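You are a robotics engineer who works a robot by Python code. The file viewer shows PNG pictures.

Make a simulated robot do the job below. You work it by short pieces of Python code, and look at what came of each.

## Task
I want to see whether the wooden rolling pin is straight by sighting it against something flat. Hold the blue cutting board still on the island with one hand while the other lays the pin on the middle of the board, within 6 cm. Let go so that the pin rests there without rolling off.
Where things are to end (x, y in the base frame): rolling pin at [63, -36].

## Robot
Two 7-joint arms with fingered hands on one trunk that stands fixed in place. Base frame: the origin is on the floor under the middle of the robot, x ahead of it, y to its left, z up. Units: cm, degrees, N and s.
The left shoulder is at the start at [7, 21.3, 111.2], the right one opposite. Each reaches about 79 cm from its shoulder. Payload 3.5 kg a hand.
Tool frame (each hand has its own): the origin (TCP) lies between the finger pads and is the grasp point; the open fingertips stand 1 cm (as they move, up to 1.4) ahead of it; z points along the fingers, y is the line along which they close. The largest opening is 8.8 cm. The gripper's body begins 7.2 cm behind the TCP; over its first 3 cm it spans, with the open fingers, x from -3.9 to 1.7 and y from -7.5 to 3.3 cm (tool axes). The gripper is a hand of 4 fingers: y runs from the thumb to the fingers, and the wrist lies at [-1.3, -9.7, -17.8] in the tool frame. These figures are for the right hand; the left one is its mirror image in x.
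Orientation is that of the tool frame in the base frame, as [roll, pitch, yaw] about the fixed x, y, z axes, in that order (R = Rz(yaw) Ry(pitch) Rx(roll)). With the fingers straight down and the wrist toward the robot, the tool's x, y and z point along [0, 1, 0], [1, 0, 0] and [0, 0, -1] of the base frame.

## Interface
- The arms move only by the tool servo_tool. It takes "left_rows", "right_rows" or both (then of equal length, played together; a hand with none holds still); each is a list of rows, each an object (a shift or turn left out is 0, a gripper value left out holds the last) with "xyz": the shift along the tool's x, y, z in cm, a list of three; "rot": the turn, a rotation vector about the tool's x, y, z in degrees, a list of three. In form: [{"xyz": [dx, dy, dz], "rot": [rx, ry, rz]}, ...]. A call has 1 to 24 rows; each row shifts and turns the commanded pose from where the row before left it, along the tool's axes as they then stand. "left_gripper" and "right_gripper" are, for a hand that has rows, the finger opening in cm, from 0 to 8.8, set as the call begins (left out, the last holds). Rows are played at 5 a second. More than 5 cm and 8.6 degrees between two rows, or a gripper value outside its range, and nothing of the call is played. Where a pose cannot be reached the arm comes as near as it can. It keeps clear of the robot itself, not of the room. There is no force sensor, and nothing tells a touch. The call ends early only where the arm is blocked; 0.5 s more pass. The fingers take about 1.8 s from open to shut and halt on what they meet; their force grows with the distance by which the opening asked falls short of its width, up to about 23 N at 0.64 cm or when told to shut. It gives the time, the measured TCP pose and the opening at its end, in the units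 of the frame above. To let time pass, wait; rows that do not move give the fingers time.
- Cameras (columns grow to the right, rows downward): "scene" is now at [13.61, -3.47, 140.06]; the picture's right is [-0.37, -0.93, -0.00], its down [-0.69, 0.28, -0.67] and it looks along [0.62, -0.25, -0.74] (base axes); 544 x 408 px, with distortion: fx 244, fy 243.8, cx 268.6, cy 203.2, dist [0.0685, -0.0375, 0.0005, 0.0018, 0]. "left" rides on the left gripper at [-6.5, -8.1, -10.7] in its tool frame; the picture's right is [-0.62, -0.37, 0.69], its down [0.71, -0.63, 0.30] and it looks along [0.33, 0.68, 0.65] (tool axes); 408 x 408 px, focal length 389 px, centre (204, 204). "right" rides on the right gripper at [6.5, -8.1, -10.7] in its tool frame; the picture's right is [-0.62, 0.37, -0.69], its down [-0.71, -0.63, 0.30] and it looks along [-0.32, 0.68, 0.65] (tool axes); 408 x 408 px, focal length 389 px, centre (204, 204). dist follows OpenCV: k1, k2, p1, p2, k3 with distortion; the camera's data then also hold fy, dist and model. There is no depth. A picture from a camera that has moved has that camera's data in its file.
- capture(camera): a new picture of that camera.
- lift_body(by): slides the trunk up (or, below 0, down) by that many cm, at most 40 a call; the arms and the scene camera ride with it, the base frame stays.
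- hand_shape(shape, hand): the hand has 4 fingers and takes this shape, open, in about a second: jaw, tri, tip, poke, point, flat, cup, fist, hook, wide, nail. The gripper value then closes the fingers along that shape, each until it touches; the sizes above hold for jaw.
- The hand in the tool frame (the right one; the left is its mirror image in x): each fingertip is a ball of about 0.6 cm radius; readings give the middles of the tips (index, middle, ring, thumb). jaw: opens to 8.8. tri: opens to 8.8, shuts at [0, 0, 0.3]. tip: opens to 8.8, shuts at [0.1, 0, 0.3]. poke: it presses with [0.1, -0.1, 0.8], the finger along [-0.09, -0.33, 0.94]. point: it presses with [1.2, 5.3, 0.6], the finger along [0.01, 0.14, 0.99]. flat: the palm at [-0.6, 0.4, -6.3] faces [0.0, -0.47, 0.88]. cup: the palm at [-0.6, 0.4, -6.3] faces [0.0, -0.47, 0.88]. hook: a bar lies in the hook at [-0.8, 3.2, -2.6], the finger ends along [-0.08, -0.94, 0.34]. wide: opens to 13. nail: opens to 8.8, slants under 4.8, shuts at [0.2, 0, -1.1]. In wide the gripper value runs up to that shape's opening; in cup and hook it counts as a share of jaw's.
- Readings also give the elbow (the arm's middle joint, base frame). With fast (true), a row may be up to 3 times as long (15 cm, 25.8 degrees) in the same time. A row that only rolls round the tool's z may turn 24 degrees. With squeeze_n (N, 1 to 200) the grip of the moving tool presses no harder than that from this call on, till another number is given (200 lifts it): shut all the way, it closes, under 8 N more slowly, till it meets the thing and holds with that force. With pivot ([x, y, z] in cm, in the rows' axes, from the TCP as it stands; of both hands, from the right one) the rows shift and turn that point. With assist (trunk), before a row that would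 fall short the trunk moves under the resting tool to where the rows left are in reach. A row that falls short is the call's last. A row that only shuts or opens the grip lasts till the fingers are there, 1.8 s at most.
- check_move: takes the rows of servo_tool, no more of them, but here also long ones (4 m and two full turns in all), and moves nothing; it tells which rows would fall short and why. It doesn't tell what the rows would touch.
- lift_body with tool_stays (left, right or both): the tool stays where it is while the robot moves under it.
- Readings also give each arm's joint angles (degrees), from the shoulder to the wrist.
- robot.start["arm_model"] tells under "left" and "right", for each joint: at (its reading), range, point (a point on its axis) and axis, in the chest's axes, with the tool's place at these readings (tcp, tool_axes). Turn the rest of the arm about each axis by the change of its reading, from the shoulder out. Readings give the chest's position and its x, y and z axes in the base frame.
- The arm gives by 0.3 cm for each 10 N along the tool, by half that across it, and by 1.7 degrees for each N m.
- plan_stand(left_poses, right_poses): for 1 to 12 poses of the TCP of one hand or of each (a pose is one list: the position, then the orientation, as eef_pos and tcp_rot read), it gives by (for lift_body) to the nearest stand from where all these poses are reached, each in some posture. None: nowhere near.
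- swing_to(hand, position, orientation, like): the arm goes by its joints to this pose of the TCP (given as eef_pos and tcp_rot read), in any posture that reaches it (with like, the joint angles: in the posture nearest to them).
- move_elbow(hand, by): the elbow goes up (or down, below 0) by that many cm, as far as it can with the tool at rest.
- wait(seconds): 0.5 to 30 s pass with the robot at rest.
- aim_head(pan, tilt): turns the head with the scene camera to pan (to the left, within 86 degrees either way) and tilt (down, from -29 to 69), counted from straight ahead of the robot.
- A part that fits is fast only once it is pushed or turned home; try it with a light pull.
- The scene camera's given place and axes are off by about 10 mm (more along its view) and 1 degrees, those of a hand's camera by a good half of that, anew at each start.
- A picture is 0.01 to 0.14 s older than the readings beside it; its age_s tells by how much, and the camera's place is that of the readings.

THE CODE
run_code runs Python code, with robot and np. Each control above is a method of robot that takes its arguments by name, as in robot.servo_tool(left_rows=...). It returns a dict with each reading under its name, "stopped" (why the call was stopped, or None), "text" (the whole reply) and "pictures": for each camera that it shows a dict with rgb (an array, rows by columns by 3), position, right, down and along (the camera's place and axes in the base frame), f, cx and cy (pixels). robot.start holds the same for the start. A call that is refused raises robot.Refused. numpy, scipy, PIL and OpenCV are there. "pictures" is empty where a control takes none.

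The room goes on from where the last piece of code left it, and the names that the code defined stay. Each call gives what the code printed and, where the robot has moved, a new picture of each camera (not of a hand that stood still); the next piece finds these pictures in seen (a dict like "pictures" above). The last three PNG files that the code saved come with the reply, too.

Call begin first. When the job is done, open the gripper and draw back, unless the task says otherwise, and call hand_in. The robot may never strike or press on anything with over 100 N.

Request:
begin()

```text
The code runs in /workdir/runs/start0.
time: 0.0
left_eef_pos: [55.93, 1.71, 119.68]
left_tcp_rot: [-179.9, -0.1, 90.0]
left_gripper_width: 8.76
left_shape: jaw
left_fingertips: [[-0.48, 4.91, 0.23], [0.87, 5.0, 0.36], [2.33, 5.07, 0.01], [-0.04, -5.01, 0.12]]
left_joint angles: [156.9, -7.8, 36.1, 70.2, 40.7, -45.6, -5.7]
left_elbow: [20.59, 15.67, 136.83]
right_eef_pos: [39.41, -40.25, 123.48]
right_tcp_rot: [-179.9, 0.0, 90.0]
right_gripper_width: 8.76
right_shape: jaw
right_fingertips: [[0.48, 4.97, 0.2], [-0.92, 5.04, 0.35], [-2.34, 5.0, -0.05], [-0.02, -4.95, 0.1]]
right_joint angles: [169.8, -4.9, -67.9, 91.1, -71.4, -42.2, 5.2]
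right_elbow: [13.27, -21.79, 140.4]
trunk travel left (down, up): [-67.5, 16.5]
chest position: [0.2, -0.11, 111.24]
chest axes: [[1.0, 0.0, -0.0024], [0.0, 1.0, 0.0011], [0.0024, -0.0011, 1.0]]
head pan, tilt: [-21.8, 47.8]
at 0 s; pictures: scene, right, left
```

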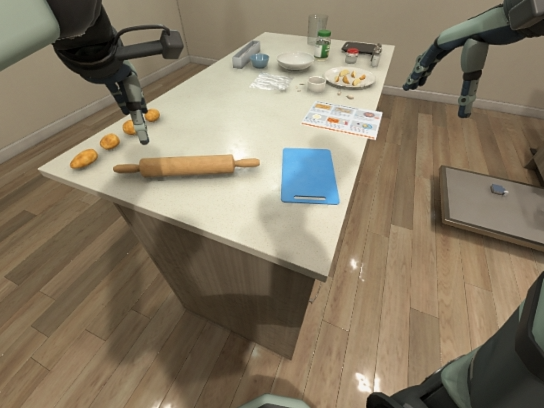

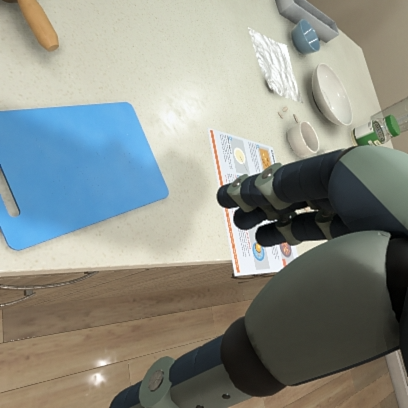

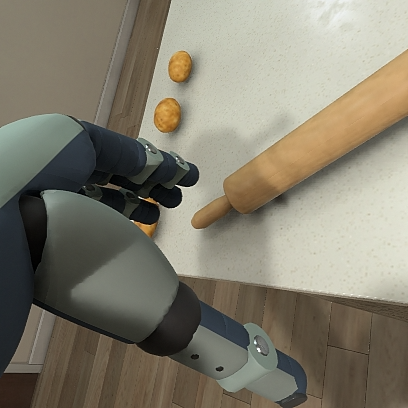

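```python
import cv2
from PIL import Image
print(robot.start.keys())
for k,p in robot.start['pictures'].items():
    print(k,{a:b for a,b in p.items() if a!='rgb'})
print(robot.start['arm_model'])
def save(p,name,s=3,crop=None):
    im=p['rgb']
    if crop: im=im[crop[1]:crop[3],crop[0]:crop[2]]
    Image.fromarray(im).resize((im.shape[1]*s,im.shape[0]*s),Image.BICUBIC).save(name)
P0=robot.start['pictures']
save(P0['scene'],'s.png',4,(20,80,400,300))
save(P0['left'],'l.png',2)
save(P0['right'],'r.png',2)
```

```text
dict_keys(['stopped', 'text', 'time', 'left_eef_pos', 'left_tcp_rot', 'left_gripper_width', 'left_shape', 'left_fingertips', 'left_joint angles', 'left_elbow', 'right_eef_pos', 'right_tcp_rot', 'right_gripper_width', 'right_shape', 'right_fingertips', 'right_joint angles', 'right_elbow', 'trunk travel left (down, up)', 'chest position', 'chest axes', 'head pan, tilt', 'pictures', 'arm_model'])
scene {'position': array([ 13.61,  -3.47, 140.06]), 'right': array([-3.708e-01, -9.287e-01, -2.000e-04]), 'down': array([-0.6891,  0.2753, -0.6703]), 'along': array([ 0.6225, -0.2485, -0.7421]), 'f': 244.0, 'cx': 268.6, 'cy': 203.2, 'fy': 243.8, 'dist': array([ 0.0685, -0.0375,  0.0005,  0.0018,  0.    ]), 'model': 'radial', 'age_s': 0.052}
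right {'position': array([ 31.24, -33.59, 134.28]), 'right': array([ 0.3678, -0.6205,  0.6927]), 'down': array([-0.6301, -0.714 , -0.305 ]), 'along': array([ 0.6839, -0.3244, -0.6535]), 'f': 388.7, 'cx': 204.0, 'cy': 204.0, 'age_s': 0.046}
left {'position': array([ 47.58,  -4.9 , 130.45]), 'right': array([-0.3699, -0.6185, -0.6932]), 'down': array([-0.6306,  0.7152, -0.3015]), 'along': array([ 0.6823,  0.3257, -0.6546]), 'f': 388.7, 'cx': 204.0, 'cy': 204.0, 'age_s': 0.016}
{'left': {'at': [156.87, -7.79, 36.06, 70.17, 40.71, -45.63, -5.74], 'range': [[-66.0, 170.0], [-23.0, 147.0], [-147.0, 147.0], [2.0, 144.0], [-84.0, 84.0], [-115.0, 115.0], [-172.0, 172.0]], 'point': [[6.73, 14.66, 0.02], [6.73, 21.41, 0.01], [10.16, 20.22, 8.08], [20.22, 15.75, 25.8], [38.34, 2.78, 27.42], [45.5, 3.3, 26.5], [48.82, 3.29, 22.12]], 'axis': [[0.0, -1.0, 0.0011], [-0.9206, 0.0004, 0.3906], [-0.387, 0.1346, -0.9122], [0.5847, 0.8008, -0.1299], [0.1222, 0.0714, 0.9899], [0.0798, -0.9949, 0.0619], [-0.6045, 0.0011, 0.7966]], 'slides': [False, False, False, False, False, False, False], 'tcp': [55.24, 2.01, 8.75], 'tool_axes': [[-0.0002, 1.0, -0.0015], [1.0, 0.0002, 0.0034], [0.0034, -0.0015, -1.0]]}, 'right': {'at': [169.81, -4.87, -67.91, 91.1, -71.42, -42.2, 5.2], 'range': [[-66.0, 170.0], [-23.0, 147.0], [-147.0, 147.0], [2.0, 144.0], [-84.0, 84.0], [-115.0, 115.0], [-172.0, 172.0]], 'point': [[6.73, -14.42, 0.05], [6.73, -21.16, 0.06], [8.27, -20.4, 8.74], [12.98, -21.3, 29.04], [21.94, -41.59, 31.75], [29.03, -41.15, 30.41], [32.35, -41.16, 26.03]], 'axis': [[0.0, -1.0, 0.0011], [0.9847, -0.0002, -0.1745], [0.1739, 0.086, 0.981], [0.9068, 0.3745, -0.1935], [-0.1812, -0.0683, -0.9811], [0.072, -0.9958, 0.056], [0.6049, -0.0011, -0.7963]], 'slides': [False, False, False, False, False, False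, False], 'tcp': [38.79, -39.92, 12.66], 'tool_axes': [[0.0002, 1.0, -0.0012], [1.0, -0.0002, 0.0039], [0.0039, -0.0012, -1.0]]}}
at 0 s; pictures: s.png, l.png, r.png
```

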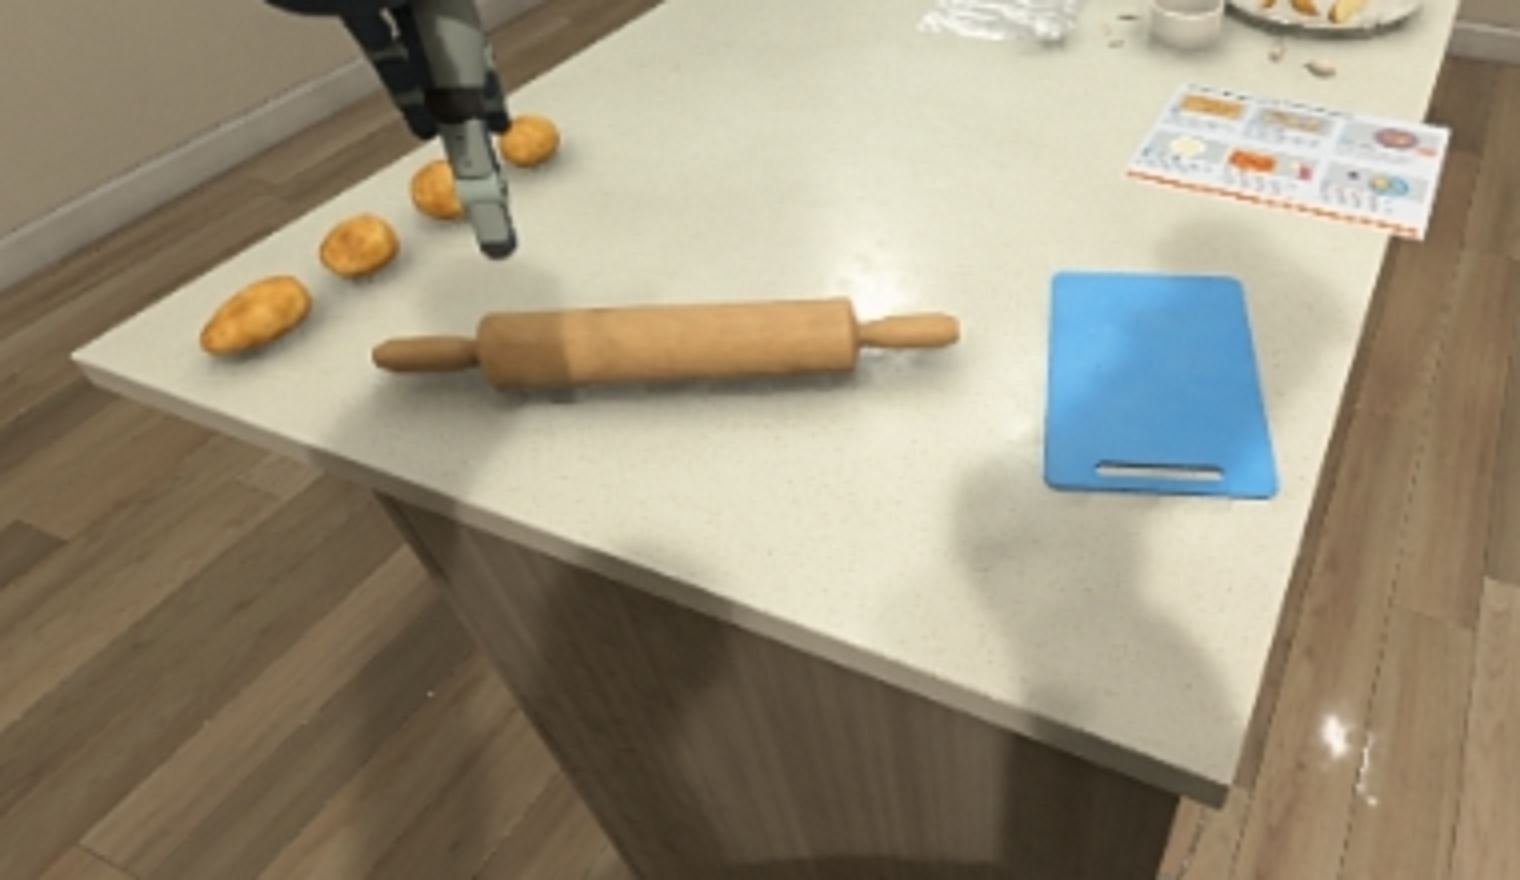

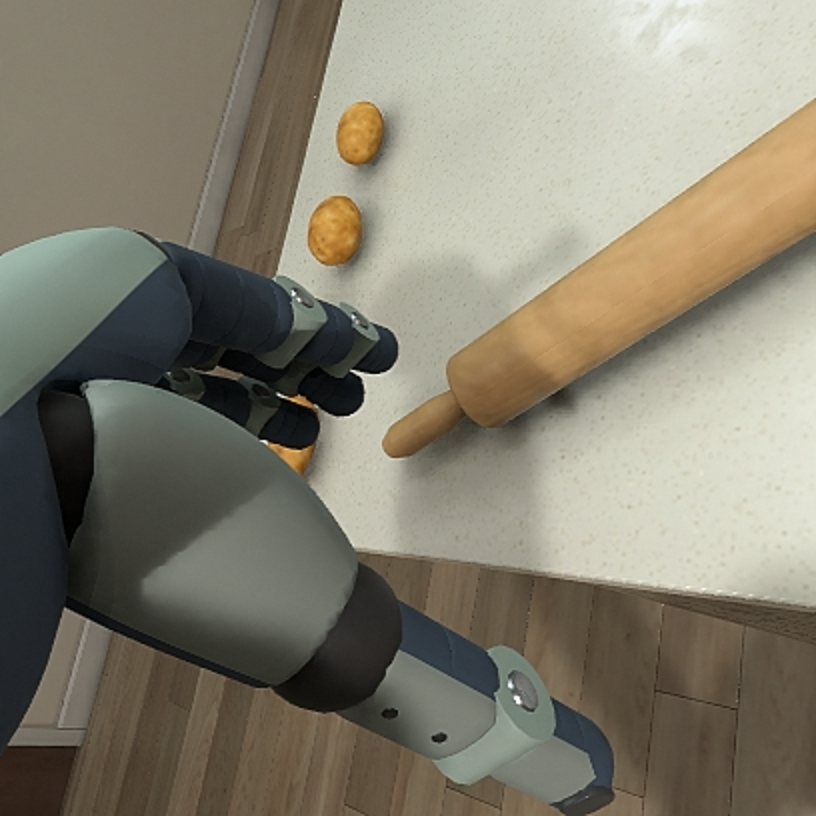

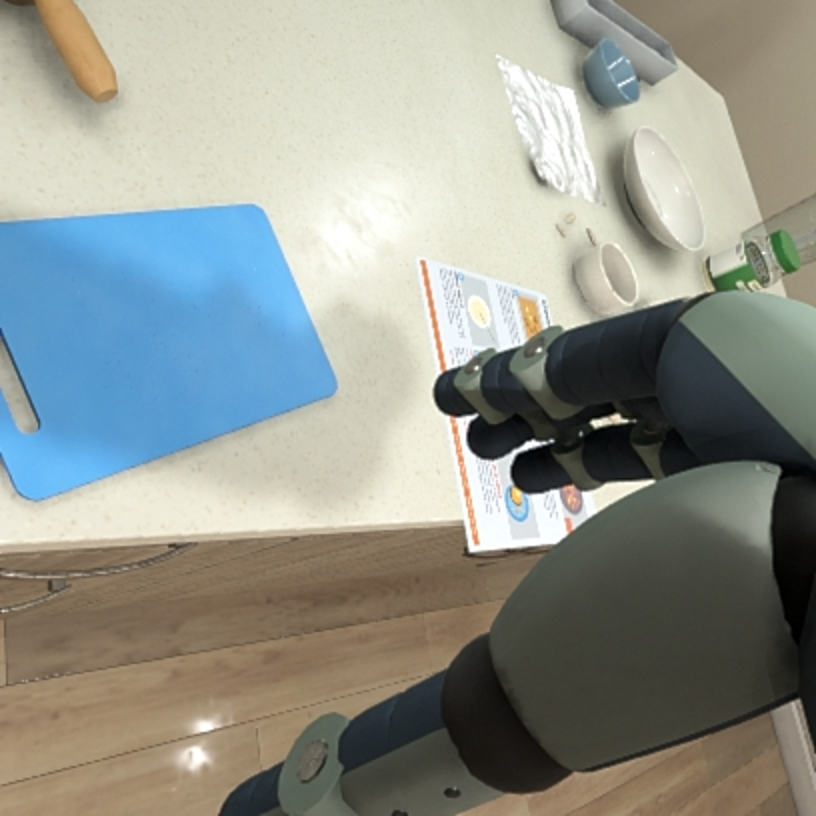

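```python
from scipy.spatial.transform import Rotation as Rot
np.set_printoptions(precision=2,suppress=True)
def ray(p,u,v):
    fy=p.get('fy',p['f'])
    if 'dist' in p and p['dist'] is not None:
        K=np.array([[p['f'],0,p['cx']],[0,fy,p['cy']],[0,0,1]])
        x,y=cv2.undistortPoints(np.array([[[u,v]]],float),K,np.array(p['dist'],float))[0,0]
    else: x,y=(u-p['cx'])/p['f'],(v-p['cy'])/fy
    d=np.array(p['along'])+x*np.array(p['right'])+y*np.array(p['down'])
    return np.array(p['position'],float),d/np.linalg.norm(d)
def onz(p,u,v,z):
    o,d=ray(p,u,v); return o+d*(z-o[2])/d[2]
def tri(*obs):
    A=np.zeros((3,3));b=np.zeros(3);rs=[ray(*o) for o in obs]
    for o,d in rs:
        M=np.eye(3)-np.outer(d,d);A+=M;b+=M@o
    X=np.linalg.solve(A,b)
    return X,np.array([np.linalg.norm(np.cross(X-o,d)) for o,d in rs])
def proj(p,X):
    X=np.atleast_2d(X)-np.array(p['position'])
    c=np.stack([X@p['right'],X@p['down'],X@p['along']],1)
    K=np.array([[p['f'],0,p['cx']],[0,p.get('fy',p['f']),p['cy']],[0,0,1]])
    return cv2.projectPoints(c,np.zeros(3),np.zeros(3),K,np.array(p.get('dist',np.zeros(5)),float))[0][:,0]
S,L,R_=P0['scene'],P0['left'],P0['right']
def s4(u,v): return (S,20+u/4-.375,80+v/4-.375)
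def l2(u,v): return (L,u/2-.25,v/2-.25)
def r2(u,v): return (R_,u/2-.25,v/2-.25)
print('board FL',tri(s4(1053,271),r2(259,203)))
print('board FR',tri(s4(1241,277),r2(341,392)))
print('board NR',tri(s4(1280,497),r2(25,503)))
print('paper',tri(s4(1127,174),r2(417,257)))
print('paper2',tri(s4(1424,239),r2(469,553)))
print('pin R tip',tri(s4(958,328),r2(106,94)))
print('pin L tip',tri(s4(374,356),l2(390,450)))
print('potato',tri(s4(528,141),l2(360,133)))
print('potato',tri(s4(440,189),l2(335,230)))
```

```text
board FL (array([ 79.25, -34.74,  89.9 ]), array([0.69, 0.69]))
board FR (array([ 72.87, -49.9 ,  89.22]), array([0.58, 0.58]))
board NR (array([ 49.07, -38.36,  89.61]), array([0.6, 0.6]))
paper (array([ 91.21, -48.02,  89.99]), array([0.74, 0.74]))
paper2 (array([ 72.38, -68.98,  88.32]), array([0.45, 0.45]))
pin R tip (array([ 71.72, -23.14,  92.59]), array([0.72, 0.72]))
pin L tip (array([91.73, 20.62, 86.64]), array([0.15, 0.15]))
potato (array([166.14,   9.59,  66.26]), array([0.4, 0.4]))
potato (array([141.16,  19.17,  74.23]), array([0.27, 0.27]))
at 0 s; pictures: none, as the robot has not moved
```

```python
for z in (90,):
    for n,o in dict(FL=s4(1053,271),FR=s4(1241,277),NR=s4(1280,497),NL=s4(1044,488),rFL=r2(259,203),rFR=r2(341,392),rNR=r2(25,503),cL=s4(75,355),cR=s4(1232,783),e1=l2(360,550),e2=l2(815,605),e3=l2(340,10),e4=l2(280,270),r1=r2(0,545),r3=r2(460,521),s3=s4(1455,0)).items(): print(n,onz(*o,z))
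for n,o in dict(Lt=s4(374,356),Lb=s4(480,350),Rb=s4(858,334),Rt=s4(958,328),lLt=l2(390,450),lLb=l2(465,395),lmid=l2(815,168),rRt=r2(106,94),p1=s4(528,141),p2=s4(440,189),p3=s4(358,245),p4=s4(255,314),lp1=l2(360,133),lp2=l2(335,230),lp3=l2(290,440)).items(): print(n,onz(*o,93))
```

```text
FL [ 78.03 -34.51  90.  ]
FR [ 71.14 -49.04  90.  ]
NR [ 48.16 -38.2   90.  ]
NL [ 54.91 -23.56  90.  ]
rFL [ 80.14 -34.61  90.  ]
rFR [ 72.9  -49.58  90.  ]
rNR [ 49.51 -38.1   90.  ]
cL [95.4  40.31 90.  ]
cR [ 31.31 -24.27  90.  ]
e1 [83.44 25.12 90.  ]
e2 [59.77  1.87 90.  ]
e3 [143.24  -3.65  90.  ]
e4 [118.76  20.1   90.  ]
r1 [ 46.95 -38.7   90.  ]
r3 [ 73.16 -65.44  90.  ]
s3 [ 110.41 -102.31   90.  ]
Lt [82.58 17.88 93.  ]
Lb [80.56 10.81 93.  ]
Rb [ 72.26 -15.58  93.  ]
Rt [ 70.13 -22.9   93.  ]
lLt [85.22 16.77 93.  ]
lLb [83.24  9.46 93.  ]
lmid [ 75.31 -13.78  93.  ]
rRt [ 72.32 -22.96  93.  ]
p1 [111.16   5.1   93.  ]
p2 [105.07  12.9   93.  ]
p3 [98.27 19.28 93.  ]
p4 [91.1  26.17 93.  ]
lp1 [116.53   3.33  93.  ]
lp2 [109.69  10.95  93.  ]
lp3 [95.17 25.06 93.  ]
at 0 s; pictures: none, as the robot has not moved
```

```python
from scipy.optimize import least_squares
AM=robot.start['arm_model']
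CH0=np.array(robot.start['chest position']); CA0=np.array(robot.start['chest axes'])
def fk(hand,q,chest=CH0,CA=CA0,full=False):
    m=AM[hand]; R=np.eye(3); t=np.zeros(3); pts=[]
    for i in range(7):
        a=np.array(m['axis'][i]);a=a/np.linalg.norm(a);p=np.array(m['point'][i])
        pts.append(R@p+t)
        Ri=Rot.from_rotvec(a*np.radians(q[i]-m['at'][i])).as_matrix()
        t=R@(p-Ri@p)+t; R=R@Ri
    P=R@np.array(m['tcp'])+t; RR=R@np.array(m['tool_axes']).T
    C=np.array(CA).T
    if full: return C@P+chest, C@RR, np.array([C@x+chest for x in pts])
    return C@P+chest, C@RR
def eul(R): return Rot.from_matrix(R).as_euler('xyz',degrees=True)
def mat(e): return Rot.from_euler('xyz',e,degrees=True).as_matrix()
for h in ('left','right'):
    p,R=fk(h,robot.start[h+'_joint angles']); print(h,p,eul(R),robot.start[h+'_eef_pos'])
def ik(hand,p,R,q0,dz=0):
    m=AM[hand]; lo=np.array(m['range'])[:,0]+2; hi=np.array(m['range'])[:,1]-2
    def f(q):
        P,RR=fk(hand,q,CH0+[0,0,dz])
        return np.r_[P-p,20*Rot.from_matrix(RR.T@R).as_rotvec(),0.001*(q-q0)]
    s=least_squares(f,np.clip(q0,lo+.1,hi-.1),bounds=(lo,hi))
    return s.x,np.linalg.norm(s.fun[:6])
def G(yaw,tilt=0,lean=0):
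    # y (thumb->fingers) at heading yaw; tilt: fingers point toward +y heading (about the horizontal axis); lean: about tool y (wrist toward -x for lean>0)
    R0=np.array([[0,1,0],[1,0,0],[0,0,-1.]]).T
    return Rot.from_euler('z',yaw,degrees=True).as_matrix()@R0@Rot.from_euler('x',-tilt,degrees=True).as_matrix()@Rot.from_euler('y',lean,degrees=True).as_matrix()
print(G(0,20,0),G(0,0,20))
qR=np.array(robot.start['right_joint angles']); qL=np.array(robot.start['left_joint angles'])
for tilt in (10,20,25,30,35):
  for lean in (0,10,20):
    q,e=ik('right',np.array([77.5,-2.5,93]),G(-18,tilt,lean),qR,-3)
    R=G(-18,tilt,lean)
    try: ps=robot.plan_stand(right_poses=[[77.5,-2.5,93]+list(eul(R))])
    except Exception as ex: ps={'text':str(ex)}
    print(tilt,lean,q.round(0),round(e,2),ps['text'][:150])
```

```text
left [ 55.45   1.86 119.87] [179.91   0.03  89.99] [55.93, 1.71, 119.68]
right [ 39.03 -40.04 123.77] [179.92   0.04  89.98] [39.41, -40.25, 123.48]
[[ 0.    0.94  0.34]
 [ 1.    0.    0.  ]
 [ 0.    0.34 -0.94]] [[ 0.    1.    0.  ]
 [ 0.94  0.    0.34]
 [ 0.34  0.   -0.94]]
10 0 [ 93. -21. -35.   6.  -3. -48.  53.] 2.24 by: None
10 10 [ 95. -20. -24.  11.  -0. -41.  49.] 0.82 by: None
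10 20 [101. -20. -26.  24. -11. -27.  61.] 0.0 by: None
20 0 [ 99. -21.  26.  20.  43.  -8.  -7.] 2.34 by: None
20 10 [ 98. -21.  14.  19.  33. -16.   8.] 0.26 by: None
20 20 [109. -21.  -4.  43.  10.  -8.  39.] 0.0 by: None
25 0 [  83.  -18.  123.   11.    2.   51. -113.] 0.06 by: None
25 10 [101. -21.  15.  28.  34.  -7.  11.] 0.0 by: None
25 20 [109. -21.  -0.  47.  15.  -0.  35.] 0.0 by: -10.0
30 0 [ 88. -17.  96.  11.  25.  45. -76.] 0.01 by: None
30 10 [103. -21.  16.  35.  35.   2.  13.] 0.0 by: None
30 20 [109. -21.   3.  50.  19.   8.  33.] 0.0 by: -10.0
35 0 [ 89. -20.  75.  11.  34.  38. -54.] 0.01 by: None
35 10 [103. -21.  17.  38.  36.  10.  14.] 0.0 by: -10.0
35 20 [109. -21.   5.  51.  22.  15.  31.] 0.0 by: -10.0
at 0 s; pictures: scene
```

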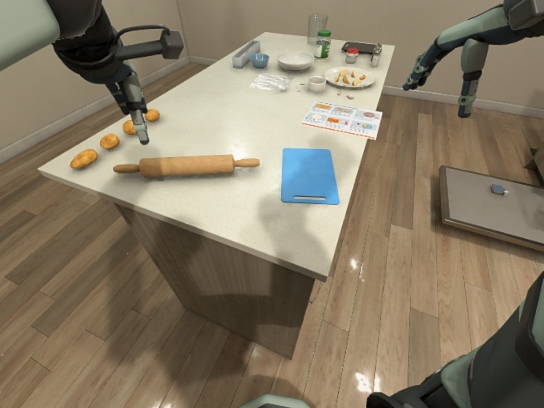

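```python
def best_ik(hand,p,R,dzs=(0,-5,-10),n=4):
    rng=np.random.default_rng(0); out=[]
    for dz in dzs:
        b=None
        for q0 in [np.array([100,10,0,50,0,-20,0.]),np.array([100,0,50,50,40,0,-40.]),np.array([100,0,-50,50,-40,0,40.])]:
            q,e=ik(hand,np.array(p,float),R,q0,dz)
            if b is None or e<b[1]-1e-2: b=(q,e)
        out.append((dz,b[0].round(0),round(b[1],2)))
    return out
def ps(hand,*poses):
    try: return robot.plan_stand(**{hand+'_poses':[list(map(float,p))+list(map(float,eul(R))) for p,R in poses]})['text'][:60]
    except Exception as ex: return str(ex)
print('left pick')
for tilt in (15,20,25,30,35,40):
    R=G(-18,tilt,0); print(tilt,best_ik('left',[77.5,-2.5,93],R,(-5,)),ps('left',([77.5,-2.5,93],R)))
print('right place')
for yaw in (65,45,25,0,-25):
  for tilt,lean in ((0,0),(10,0),(0,-10),(0,10),(15,20)):
    R=G(yaw,tilt,lean); print(yaw,tilt,lean,best_ik('right',[63,-36,94],R,(-3,)),ps('right',([63,-36,94],R)))
```

```text
left pick
15 [(-5, array([ 97., -17.,   2.,  11.,   0., -31.,  -0.]), np.float64(1.09))] by: None
20 [(-5, array([ 96., -17.,   2.,  11.,  -0., -27.,  -1.]), np.float64(0.09))] by: None
25 [(-5, array([106., -17.,   5.,  32.,  -0., -11.,  -1.]), np.float64(0.0))] by: None
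30 [(-5, array([108., -16.,   7.,  41.,   0.,  -0.,  -2.]), np.float64(0.0))] by: None
35 [(-5, array([109., -16.,   8.,  46.,   0.,   9.,  -2.]), np.float64(0.0))] by: None
40 [(-5, array([109., -15.,   8.,  49.,  -0.,  18.,  -3.]), np.float64(0.0))] by: -10.0
right place
65 0 0 [(-3, array([104.,  32.,  27.,  24., -21., -80., -69.]), np.float64(0.0))] by: None
65 10 0 [(-3, array([100.,  37.,  38.,  24., -22., -80., -72.]), np.float64(0.0))] by: None
65 0 -10 [(-3, array([114.,  32.,  -0.,  39., -50., -56., -53.]), np.float64(0.0))] by: 0.0
65 0 10 [(-3, array([ 98.,  28.,  34.,  11.,  -0., -91., -82.]), np.float64(1.62))] by: None
65 15 20 [(-3, array([ 94.,  33.,  51.,  11.,  -0., -95., -81.]), np.float64(3.77))] by: None
45 0 0 [(-3, array([119.,  30.,  -4.,  46., -41., -51., -38.]), np.float64(0.0))] by: 0.0
45 10 0 [(-3, array([119.,  34.,  -4.,  50., -48., -42., -39.]), np.float64(0.0))] by: 0.0
45 0 -10 [(-3, array([127.,  23., -17.,  62., -40., -33., -45.]), np.float64(0.0))] by: 0.0
45 0 10 [(-3, array([107.,  34.,  22.,  30., -24., -72., -46.]), np.float64(0.0))] by: None
45 15 20 [(-3, array([ 93.,  34.,  54.,  11.,  -0., -87., -69.]), np.float64(0.19))] by: None
25 0 0 [(-3, array([130.,  23., -13.,  66., -29., -32., -31.]), np.float64(0.0))] by: 0.0
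25 10 0 [(-3, array([132.,  27., -14.,  73., -33., -20., -35.]), np.float64(0.0))] by: 0.0
25 0 -10 [(-3, array([133.,  16., -18.,  76., -25., -21., -35.]), np.float64(0.0))] by: 0.0
25 0 10 [(-3, array([123.,  31.,  -4.,  54., -31., -44., -25.]), np.float64(0.0))] by: 0.0
25 15 20 [(-3, array([116.,  42.,   8.,  51., -43., -42., -25.]), np.float64(0.0))] by: 0.0
0 0 0 [(-3, array([135.,  17., -12.,  79., -10., -19., -15.]), np.float64(0.0))] by: 0.0
0 10 0 [(-3, array([138.,  18., -14.,  88., -13.,  -3., -18.]), np.float64(0.0))] by: 0.0
0 0 -10 [(-3, array([136.,   9., -14.,  82.,  -5., -15., -16.]), np.float64(0.0))] by: 0.0
0 0 10 [(-3, array([134.,  24.,  -9.,  74., -15., -24., -13.]), np.float64(0.0))] by: 0.0
0 15 20 [(-3, array([135.,  34.,  -9.,  82., -28.,  -9., -19.]), np.float64(0.0))] by: 0.0
-25 0 0 [(-3, array([136.,  10.,  -8.,  81.,  10., -17.,   6.]), np.float64(0.0))] by: 0.0
-25 10 0 [(-3, array([138.,   9.,  -8.,  91.,  10.,   0.,   8.]), np.float64(0.0))] by: 0.0
-25 0 -10 [(-3, array([133.,   3.,  -9.,  79.,  15., -20.,   5.]), np.float64(0.0))] by: 0.0
-25 0 10 [(-3, array([138.,  17.,  -6.,  83.,   4., -14.,   7.]), np.float64(0.0))] by: 0.0
-25 15 20 [(-3, array([141.,  24.,  -9.,  96.,  -7.,  12.,   3.]), np.float64(0.0))] by: 0.0
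at 0 s; pictures: scene
```

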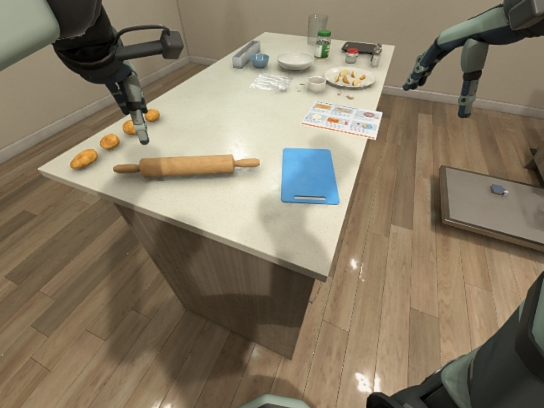

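```python
last=dict(robot.start)
def upd(r):
    for k,v in r.items():
        if k!='pictures': last[k]=v
    return r
def pose(h): return np.array(last[h+'_eef_pos'],float),mat(last[h+'_tcp_rot'])
def mkrows(p0,R0,p1,R1,step=2.0,rstep=4.0,ease=True,n=None):
    rv=Rot.from_matrix(R0.T@R1).as_rotvec()
    d=np.linalg.norm(p1-p0); a=np.degrees(np.linalg.norm(rv))
    if n is None:
        n=int(np.ceil(max(d/step,a/rstep,1)))
        if ease: n=max(2,int(np.ceil(n*1.5)))
    s=np.linspace(0,1,n+1)
    if ease: s=3*s**2-2*s**3
    rows=[]
    for i in range(n):
        Ri=R0@Rot.from_rotvec(rv*s[i]).as_matrix(); ds=s[i+1]-s[i]
        rows.append({'xyz':[float(x) for x in Ri.T@((p1-p0)*ds)],'rot':[float(x) for x in np.degrees(rv*ds)]})
    return rows
def show(h):
    p,R=pose(h); print(h,p,np.array(last[h+'_tcp_rot']),'w',last[h+'_gripper_width'],'q',np.array(last[h+'_joint angles']).round(0),'elb',last[h+'_elbow'],'chest',last['chest position'],'t',last['time'])
def move(h,p1,R1=None,step=2.5,rstep=5.0,quiet=False,**kw):
    p0,R0=pose(h); p1=np.array(p1,float)
    if R1 is None: R1=R0
    rows=mkrows(p0,R0,p1,R1,step,rstep)
    for i in range(0,len(rows),24):
        r=upd(robot.servo_tool(**{h+'_rows':rows[i:i+24]},**kw))
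        if r['stopped']: print('STOPPED',r['stopped']); break
    p,R=pose(h)
    if not quiet: show(h); print('  err',p-p1,np.degrees(Rot.from_matrix(R1.T@R).as_rotvec()))
    return r
def chk(h,*poses):
    p0,R0=pose(h); rows=[]
    for p1,R1 in poses:
        p1=np.array(p1,float); rows+=mkrows(p0,R0,p1,R1,ease=False,n=max(1,24//len(poses)//2)); p0,R0=p1,R1
    print(robot.check_move(**{h+'_rows':rows})['text'][:700])
views=[('left',P0['left']),('right',P0['right'])]
def cap(c):
    r=upd(robot.capture(camera=c)); p=r['pictures'][c]; views.append((c,p)); return p
chk('left',([62,-3,112],G(-18,0)),([68,0.5,104],G(-18,20)),([77.5,-2.5,103],G(-18,28)),([77.5,-2.5,93],G(-18,28)))
r=move('left',[62,-1,112],G(-18,0))
print(r['text'])
pa=cap('left'); save(pa,'l.png',2)
```

```text
every row is in reach
left fingertips at the last pose, as now bent (base frame): [[81.4, -4.2, 95.2], [81.9, -2.9, 95.2], [82.2, -1.6, 95.4], [73.2, -1.0, 90.6]]
left [ 61.57  -0.9  111.91] [180.   -0.1  72.1] w 8.76 q [142.  -7.  34.  65.  27. -38. -16.] elb [26.75, 16.12, 132.87] chest [0.21, -0.09, 111.24] t 2.8
  err [-0.43  0.1  -0.09] [ 0.   0.1 -0.1]
time: 2.8
left_eef_pos: [61.57, -0.9, 111.91]
left_tcp_rot: [180.0, -0.1, 72.1]
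left_gripper_width: 8.76
left_shape: jaw
left_fingertips: [[-0.48, 4.91, 0.23], [0.87, 5.0, 0.36], [2.33, 5.07, 0.01], [-0.04, -5.01, 0.12]]
left_joint angles: [142.3, -6.6, 34.4, 64.7, 26.8, -38.0, -16.1]
left_elbow: [26.75, 16.12, 132.87]
right_eef_pos: [39.37, -40.2, 123.5]
right_tcp_rot: [-179.9, 0.0, 90.0]
right_gripper_width: 8.76
right_shape: jaw
right_fingertips: [[0.48, 4.97, 0.2], [-0.92, 5.04, 0.35], [-2.34, 5.0, -0.05], [-0.02, -4.95, 0.1]]
right_joint angles: [169.9, -4.9, -67.9, 91.1, -71.5, -42.3, 5.3]
right_elbow: [13.19, -21.2, 140.2]
left joints allow a turn about the tool's z of: [60.0, -20.0]
trunk travel left (down, up): [-67.5, 16.5]
chest position: [0.21, -0.09, 111.24]
chest axes: [[1.0, 0.0, -0.0025], [0.0, 1.0, 0.001], [0.0025, -0.001, 1.0]]
head pan, tilt: [-21.8, 47.8]
at 3 s; pictures: scene, left, l.png
```

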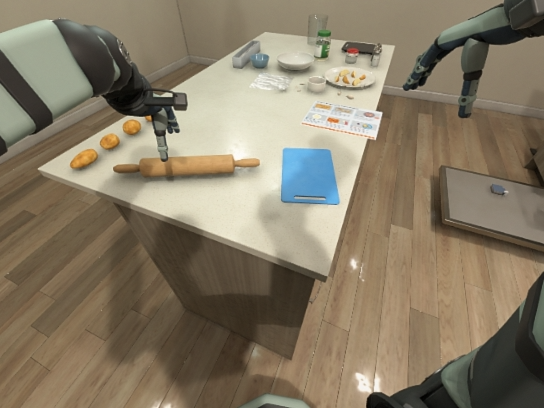

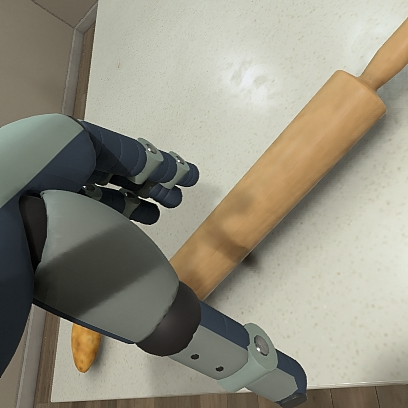

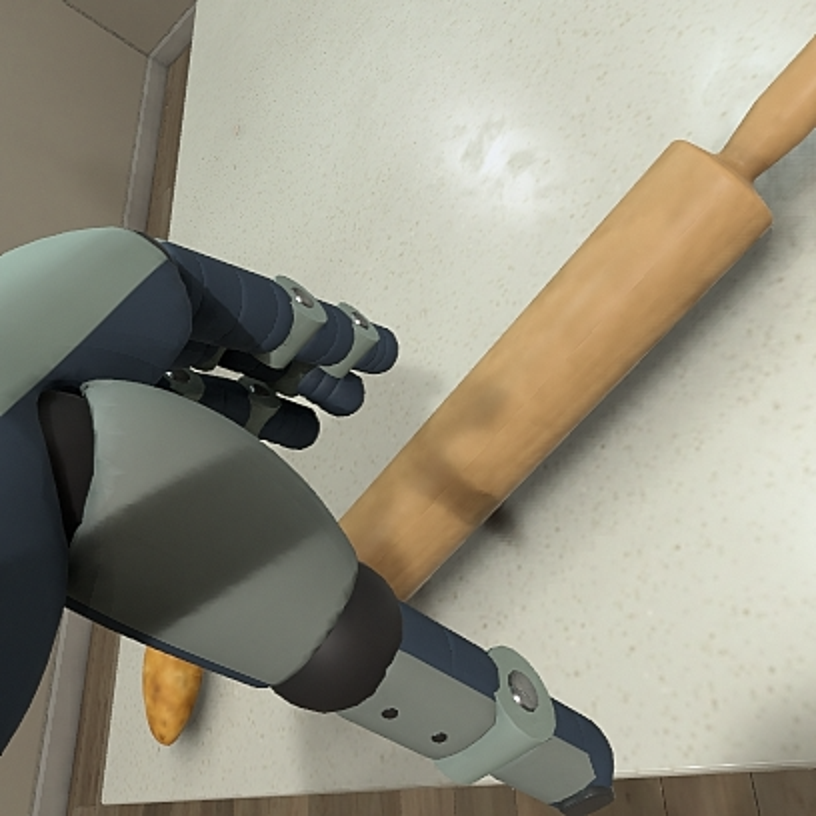

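```python
r=move('left',[60,12,114],G(-30,-5))
pb=cap('left'); save(pb,'l1.png',2)
r=move('left',[70,10,106],G(-35,5))
pc=cap('left'); save(pc,'l2.png',2)
r=move('right',[48,-33,112],G(10,0))
pd=cap('right'); save(pd,'r1.png',2)
```

```text
left [ 60.13  12.03 114.14] [-175.2    0.1   59.9] w 8.76 q [147.   9.  26.  70.  17. -49. -35.] elb [25.2, 24.88, 134.17] chest [0.26, -0.05, 111.1] t 5.1
  err [0.13 0.03 0.14] [-0.2  -0.09  0.11]
left [ 70.04  10.07 105.91] [175.2   0.   54.9] w 8.76 q [125.   7.  27.  51.   6. -41. -39.] elb [32.48, 23.65, 125.94] chest [0.3, -0.05, 111.1] t 7.4
  err [ 0.04  0.07 -0.09] [ 0.2  -0.01  0.1 ]
right [ 47.9  -32.96 112.04] [-180.     0.    99.6] w 8.76 q [155. -12. -58. 104. -65. -21.  -5.] elb [20.39, -17.62, 137.19] chest [0.49, -0.07, 111.18] t 10.7
  err [-0.1   0.04  0.04] [0.  0.  0.4]
at 11 s; pictures: scene, right, left, l1.png, l2.png, r1.png
```

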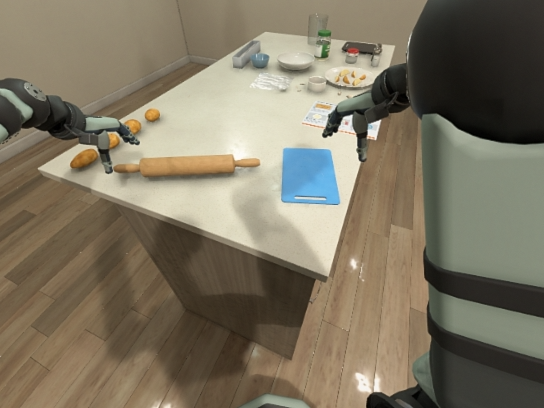

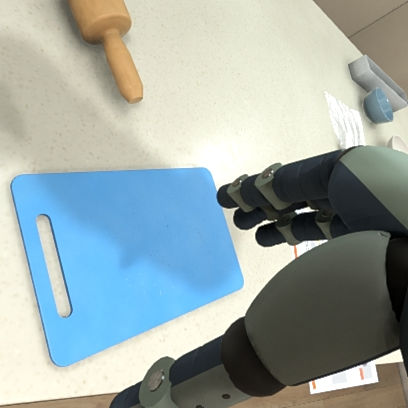

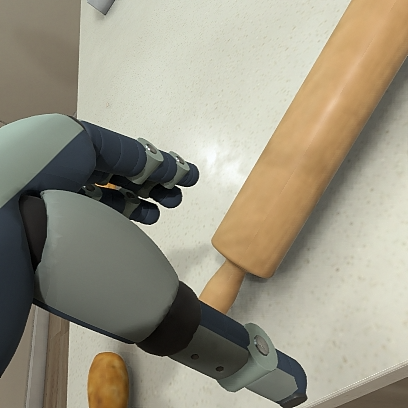

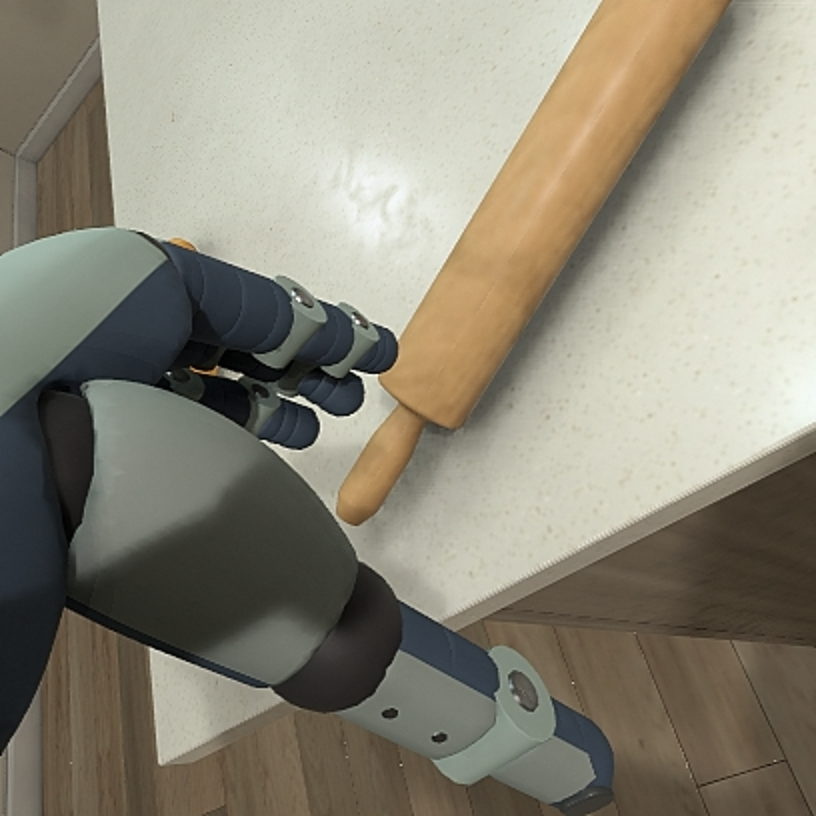

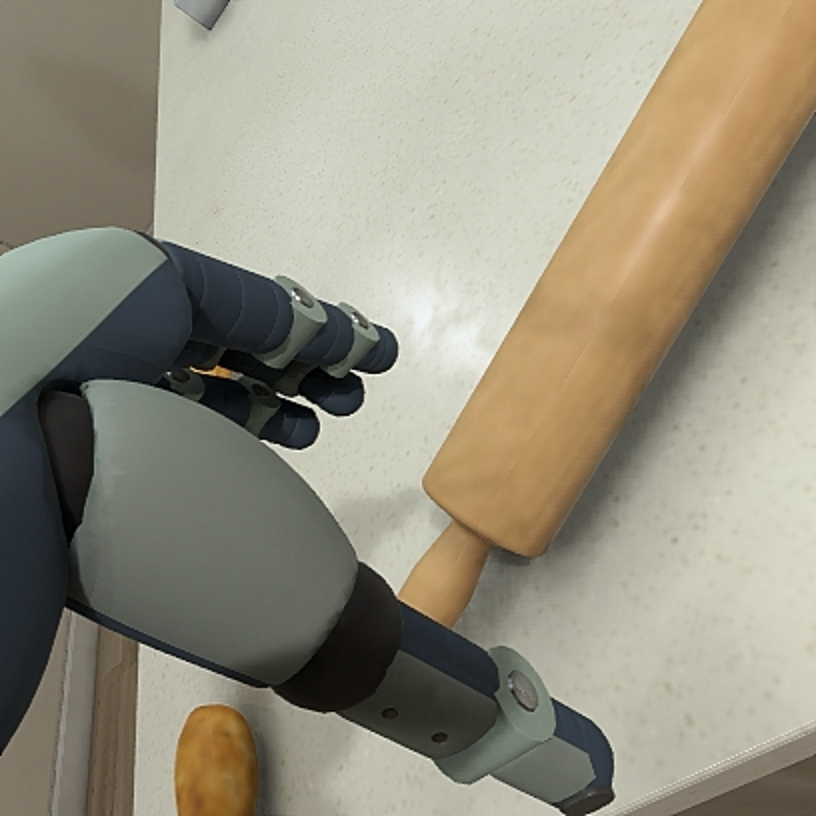

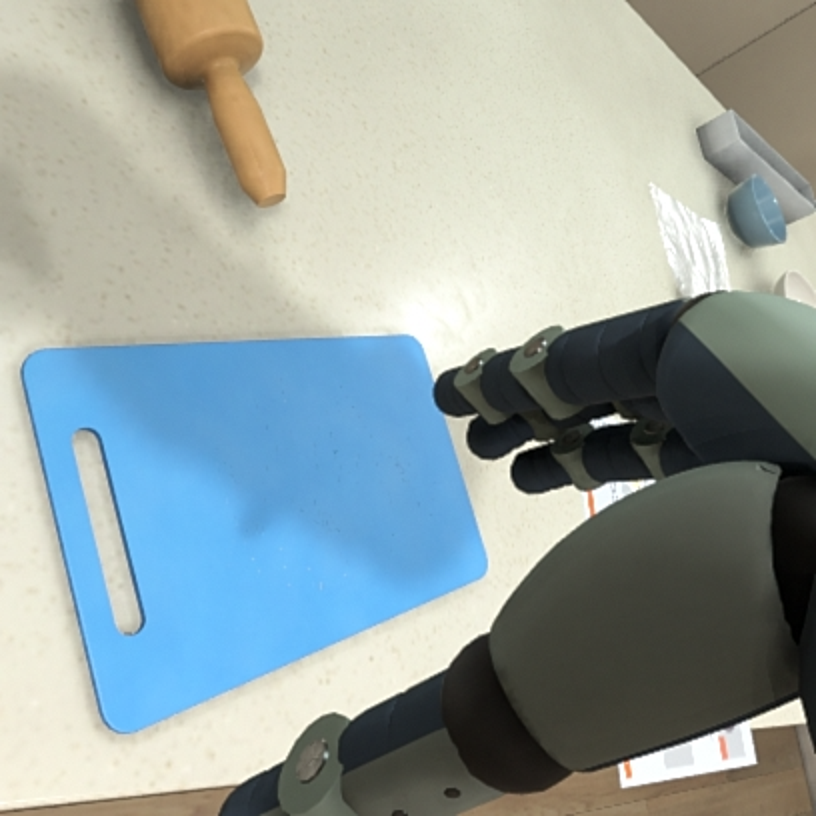

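```python
r=move('right',[55,-24,108],G(5,0))
pe=cap('right')
r=move('right',[52,-40,105],G(15,0))
pf=cap('right')
def masks(p):
    im=cv2.GaussianBlur(p['rgb'],(3,3),0.6).astype(float)
    Rr,Gg,Bb=im[...,0],im[...,1],im[...,2]
    wood=(Rr-Bb)/(Rr+1); blue=(Bb-Rr)/(Bb+1)
    return wood,blue,im
from skimage import measure
```

```text
right [ 54.96 -23.94 107.92] [-179.9    0.1   95.2] w 8.76 q [154. -17. -36. 101. -45. -17.   8.] elb [21.93, -14.06, 135.79] chest [0.53, -0.03, 111.18] t 12.8
  err [-0.04  0.06 -0.08] [ 0.1 -0.1 -0.2]
right [ 51.98 -40.05 104.93] [179.7   0.  105. ] w 8.76 q [148.   8. -48.  92. -54. -22. -19.] elb [24.01, -27.85, 134.45] chest [0.38, -0.15, 111.23] t 15.7
  err [-0.02 -0.05 -0.07] [-0.3  0.   0. ]
Traceback (most recent call last):
  File "code8", line 11, in <module>
    from skimage import measure
ModuleNotFoundError: No module named 'skimage'
at 16 s; pictures: scene, right
```

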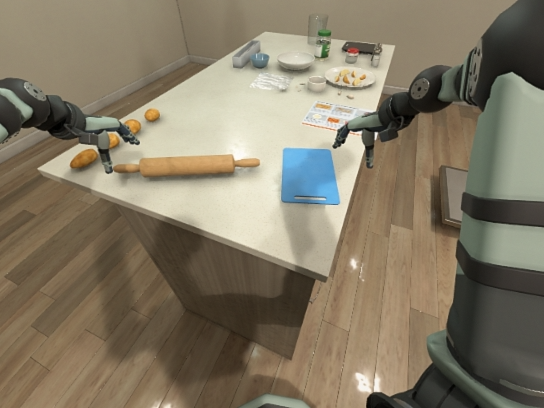

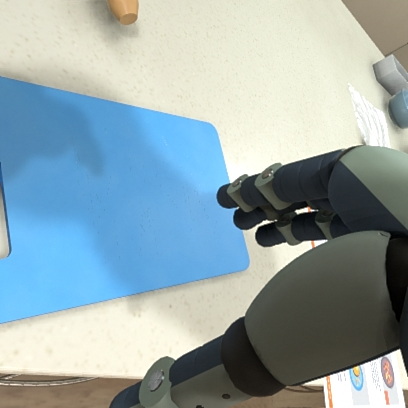

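```python
def contour(p,kind,seed=None):
    wood,blue,im=masks(p)
    s=3
    f=cv2.resize(wood if kind=='wood' else blue,None,fx=s,fy=s,interpolation=cv2.INTER_LINEAR)
    br=cv2.resize(im.max(2),None,fx=s,fy=s,interpolation=cv2.INTER_LINEAR)
    m=((f>(0.33 if kind=='wood' else 0.3))&(br>(70 if kind=='wood' else 110))).astype(np.uint8)
    n,lab,st,cen=cv2.connectedComponentsWithStats(m)
    if seed is None: k=1+np.argmax(st[1:,4])
    else: k=lab[int(seed[1]*s),int(seed[0]*s)]
    cs,_=cv2.findContours((lab==k).astype(np.uint8),cv2.RETR_EXTERNAL,cv2.CHAIN_APPROX_NONE)
    c=max(cs,key=len)[:,0,:].astype(float); c=(c+0.5)/s-0.5
    H,W=wood.shape
    c=c[(c[:,0]>3)&(c[:,0]<W-4)&(c[:,1]>3)&(c[:,1]<H-4)]
    return c[::9]
handmask={}
def near_hand(cam,c):
    polyL=np.array([[0,120],[60,108],[90,116],[160,135],[205,165],[203,190],[185,212],[163,225],[183,278],[205,295],[280,335],[312,370],[312,408],[0,408]],np.float32)
    poly=polyL if cam=='left' else np.array([[408,142],[340,142],[260,158],[212,182],[212,210],[252,245],[262,275],[240,312],[150,352],[104,395],[104,408],[408,408]],np.float32)
    return np.array([cv2.pointPolygonTest(poly,(float(x),float(y)),True)>-3 for x,y in c])
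print(len(views))
pinobs=[];bdobs=[]
tiles=[]
for i,(cam,p) in enumerate(views):
    im=p['rgb'].copy()
    seeds={0:(330,130),1:(40,20),2:(300,150),3:(280,100),4:(320,130),5:(100,15),6:None,7:(125,8)}
    c=contour(p,'wood',seeds[i]); c=c[~near_hand(cam,c)]; pinobs.append((cam,p,c))
    for x,y in c: cv2.circle(im,(int(round(x)),int(round(y))),1,(255,0,0),-1)
    if cam=='right':
        c=contour(p,'blue'); c=c[~near_hand(cam,c)]; bdobs.append((cam,p,c))
        for x,y in c: cv2.circle(im,(int(round(x)),int(round(y))),1,(0,255,0),-1)
    tiles.append(im)
Image.fromarray(np.vstack([np.hstack(tiles[:4]),np.hstack(tiles[4:8])])).save('t.png')
```

```text
8
at 16 s; pictures: t.png
```

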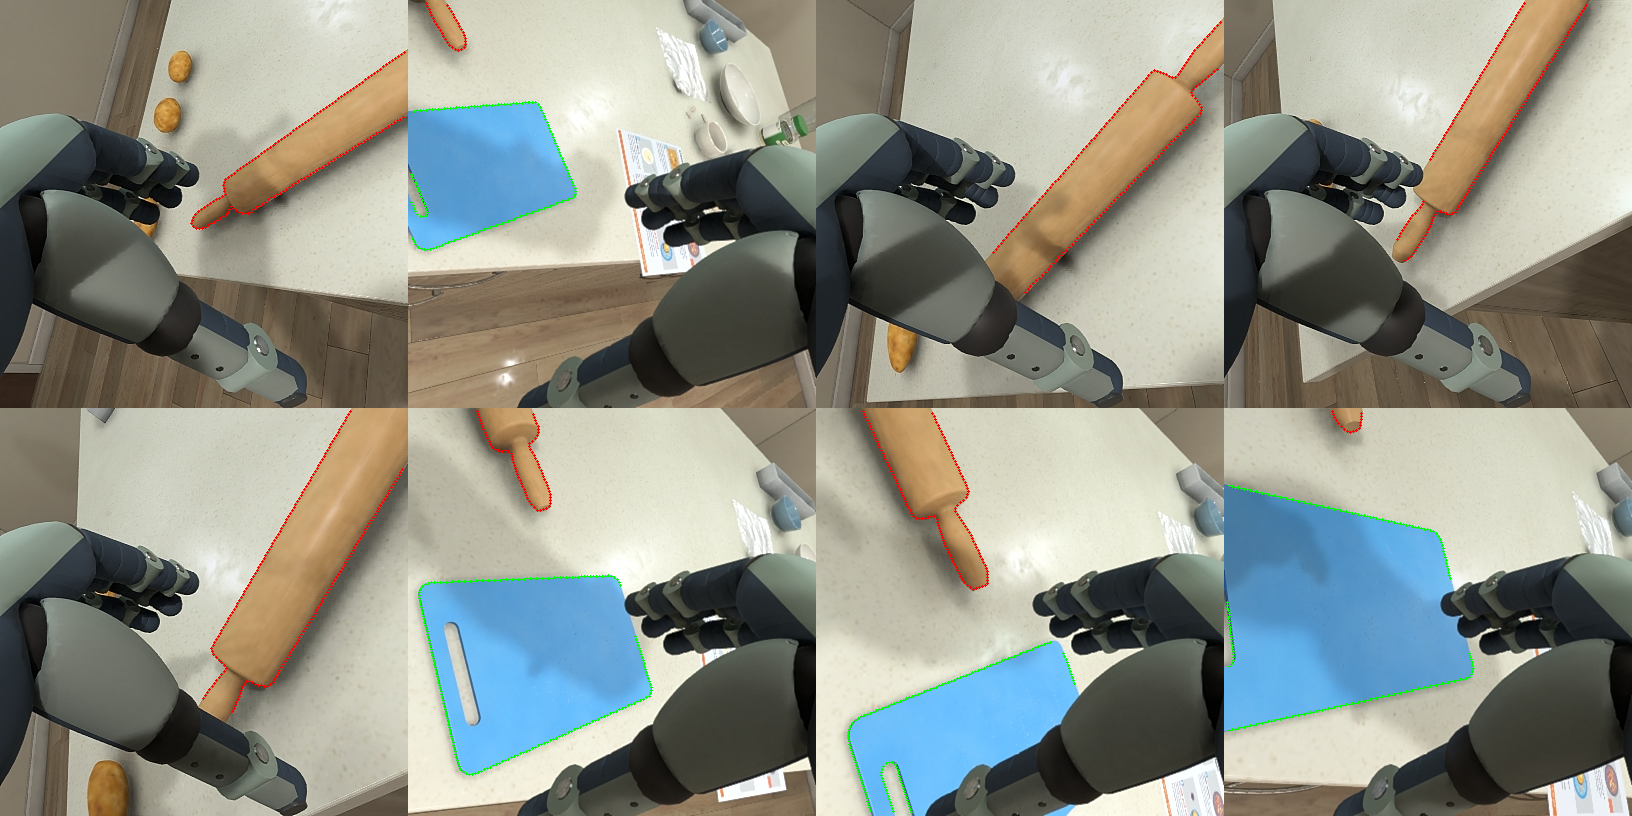

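```python
def camfix(p,e):
    A=np.stack([p['right'],p['down'],p['along']],1)
    U,_,Vt=np.linalg.svd(A);A=U@Vt
    return np.array(p['position'])+A@e[:3], A@Rot.from_rotvec(np.radians(e[3:6])).as_matrix()
def rays(p,e,c):
    o,A=camfix(p,e)
    d=np.c_[(c[:,0]-p['cx']+PX)/p['f'],(c[:,1]-p['cy']+PX)/p['f'],np.ones(len(c))]@A.T
    return o,d/np.linalg.norm(d,axis=1,keepdims=True)
PX=0.5
def pin_sdf(X,cen,ax,sh):
    r,Lb,Lt,h0,h1,h2=sh
    a=(X-cen)@ax; rad=np.linalg.norm((X-cen)-a[...,None]*ax,axis=-1); a=np.abs(a)
    def box(x,y,k):
        x=x+k;y=y+k; return np.hypot(np.maximum(x,0),np.maximum(y,0))+np.minimum(np.maximum(x,y),0)-k
    hr=np.interp(a,[Lb,Lb+0.35*(Lt-Lb),Lb+0.8*(Lt-Lb),Lt],[h0,h1,h1,h2])
    return np.minimum(box(a-Lb,rad-r,0.3),box(a-Lt,rad-hr,0.1))
def pin_res(o,d,cen,ax,sh):
    w=o-cen; b=d@ax; t0=(b*(w@ax)-d@w)/(1-b**2)
    t=t0[:,None]+np.linspace(-3.2,3.2,65)[None]
    s=pin_sdf(o+d[:,None]*t[...,None],cen,ax,sh).min(1)
    return s/t0*389
def bd_res(o,d,c,yaw,hl,hw,k,z0,z1):
    u=np.array([np.cos(yaw),np.sin(yaw)]);v=np.array([-u[1],u[0]]);out=[]
    for z in (z0,z1):
        t=(z-o[2])/d[:,2]; X=o[:2]+d[:,:2]*t[:,None]-c
        x=np.abs(X@u)-hl+k;y=np.abs(X@v)-hw+k
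        out.append((np.hypot(np.maximum(x,0),np.maximum(y,0))+np.minimum(np.maximum(x,y),0)-k)/t*389*0.85)
    return np.minimum(*out)
tippx={'left':np.array([[375,350],[340,391],[295,423]])/2-.25,'right':np.array([[458,393],[492,435],[535,470]])/2-.25}
def tipres(cam,e):
    p=P0[cam]; T=np.array(robot.start[cam+'_fingertips'])[:3]@mat(robot.start[cam+'_tcp_rot']).T+robot.start[cam+'_eef_pos']
    o,A=camfix(p,e); c=(T-o)@A
    return (np.c_[c[:,0]/c[:,2]*p['f']+204-PX,c[:,1]/c[:,2]*p['f']+204-PX]-tippx[cam]).ravel()
def allres(x,verbose=False):
    E={'left':x[:6],'right':x[6:12]}; zt=x[12]; sh=x[16:22]
    cen=np.array([x[13],x[14],zt+sh[0]]); ax=np.array([np.cos(np.radians(x[15])),np.sin(np.radians(x[15])),0])
    out=[]
    for cam,p,c in pinobs:
        o,d=rays(p,E[cam],c); out.append(pin_res(o,d,cen,ax,sh)*0.3)
    for cam,p,c in bdobs:
        o,d=rays(p,E[cam],c); out.append(bd_res(o,d,x[22:24],np.radians(x[24]),x[25],x[26],x[27],zt,zt+x[28])*0.3)
    if verbose: print([round(float(np.median(np.abs(o)))/0.3,2) for o in out],tipres('left',E['left']),tipres('right',E['right']))
    for cam in E: out+= [E[cam][:3]/0.4,E[cam][3:]/0.4,tipres(cam,E[cam])/2.5]
    out.append([(x[28]-0.8)/0.4])
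    return np.concatenate(out)
x0=np.r_[np.zeros(12),90,78,-3,72,2.8,13,21,0.8,1.2,0.8,64,-36,-25,13,8.3,1,0.8]
s=least_squares(allres,x0,loss='soft_l1',f_scale=0.7,diff_step=None,x_scale=1.0,max_nfev=60)
X=s.x; allres(X,True)
print('camL',X[:6],'camR',X[6:12]);print('zt',X[12],'pin',X[13:16],'shape',X[16:22]);print('board',X[22:])
print('sd',np.sqrt(np.diag(np.linalg.inv(s.jac.T@s.jac))))
```

```text
[0.28, 0.22, 0.25, 0.21, 0.14, 0.28, 0.31, 0.92, 0.44, 0.77, 0.73, 0.17] [-2.84 -0.49 -0.47 -1.38 -0.66  0.16] [-0.04 -0.29 -2.36 -0.55 -1.72  0.56]
camL [-0.2   0.5  -0.61 -0.78  0.2  -0.27] camR [-0.33 -0.13 -0.45 -0.02  0.52 -1.02]
zt 91.39903091607627 pin [76.75 -3.28 72.94] shape [ 2.73 13.01 21.01  0.79  1.23  0.74]
board [ 63.31 -36.48 -25.21  12.24   7.86   0.14   0.8 ]
sd [0.12 0.15 0.27 0.31 0.2  0.18 0.14 0.11 0.36 0.21 0.25 0.19 0.21 0.25
 0.09 0.24 0.02 0.07 0.13 0.09 0.03 0.1  0.24 0.1  0.28 0.1  0.03 0.79
 0.19]
at 16 s; pictures: none, as the robot has not moved
```

```python
bd2=[]
for cam,p,c in bdobs:
    o,d=rays(p,X[6:12],c); r=bd_res(o,d,X[22:24],np.radians(X[24]),X[25],X[26],1.0,X[12],X[12]+.8)
    bd2.append((cam,p,c[np.abs(r)<8]))
bdobs=bd2
x0=X.copy();x0[27]=1.2
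s=least_squares(allres,x0,loss='soft_l1',f_scale=0.7,diff_step=1e-5,max_nfev=200)
X=s.x; allres(X,True); print(s.nfev,s.cost)
print('camL',X[:6],'camR',X[6:12]);print('zt',X[12],'pin',X[13:16],'shape',X[16:22]);print('board',X[22:])
print('sd',np.sqrt(np.diag(np.linalg.inv(s.jac.T@s.jac))))
```

```text
[0.19, 0.11, 0.29, 0.16, 0.14, 0.19, 0.26, 0.47, 0.31, 0.45, 0.26, 0.21] [-2.79 -0.11 -0.36 -1.09 -0.45  0.39] [ 0.25  0.05 -1.64  0.03 -0.51  1.35]
22 23.66235081986175
camL [-0.2   0.46 -0.68 -0.87  0.21 -0.23] camR [-0.2  -0.18 -0.14 -0.07  0.14 -0.75]
zt 91.57306641270712 pin [76.58 -3.27 72.92] shape [ 2.72 13.02 20.98  0.79  1.22  0.79]
board [ 63.09 -36.27 -25.47  12.45   7.86   1.14   0.47]
sd [0.12 0.14 0.26 0.29 0.2  0.18 0.11 0.1  0.28 0.19 0.21 0.18 0.2  0.23
 0.08 0.24 0.02 0.07 0.13 0.09 0.03 0.1  0.2  0.1  0.26 0.09 0.03 0.21
 0.19]
at 16 s; pictures: none, as the robot has not moved
```

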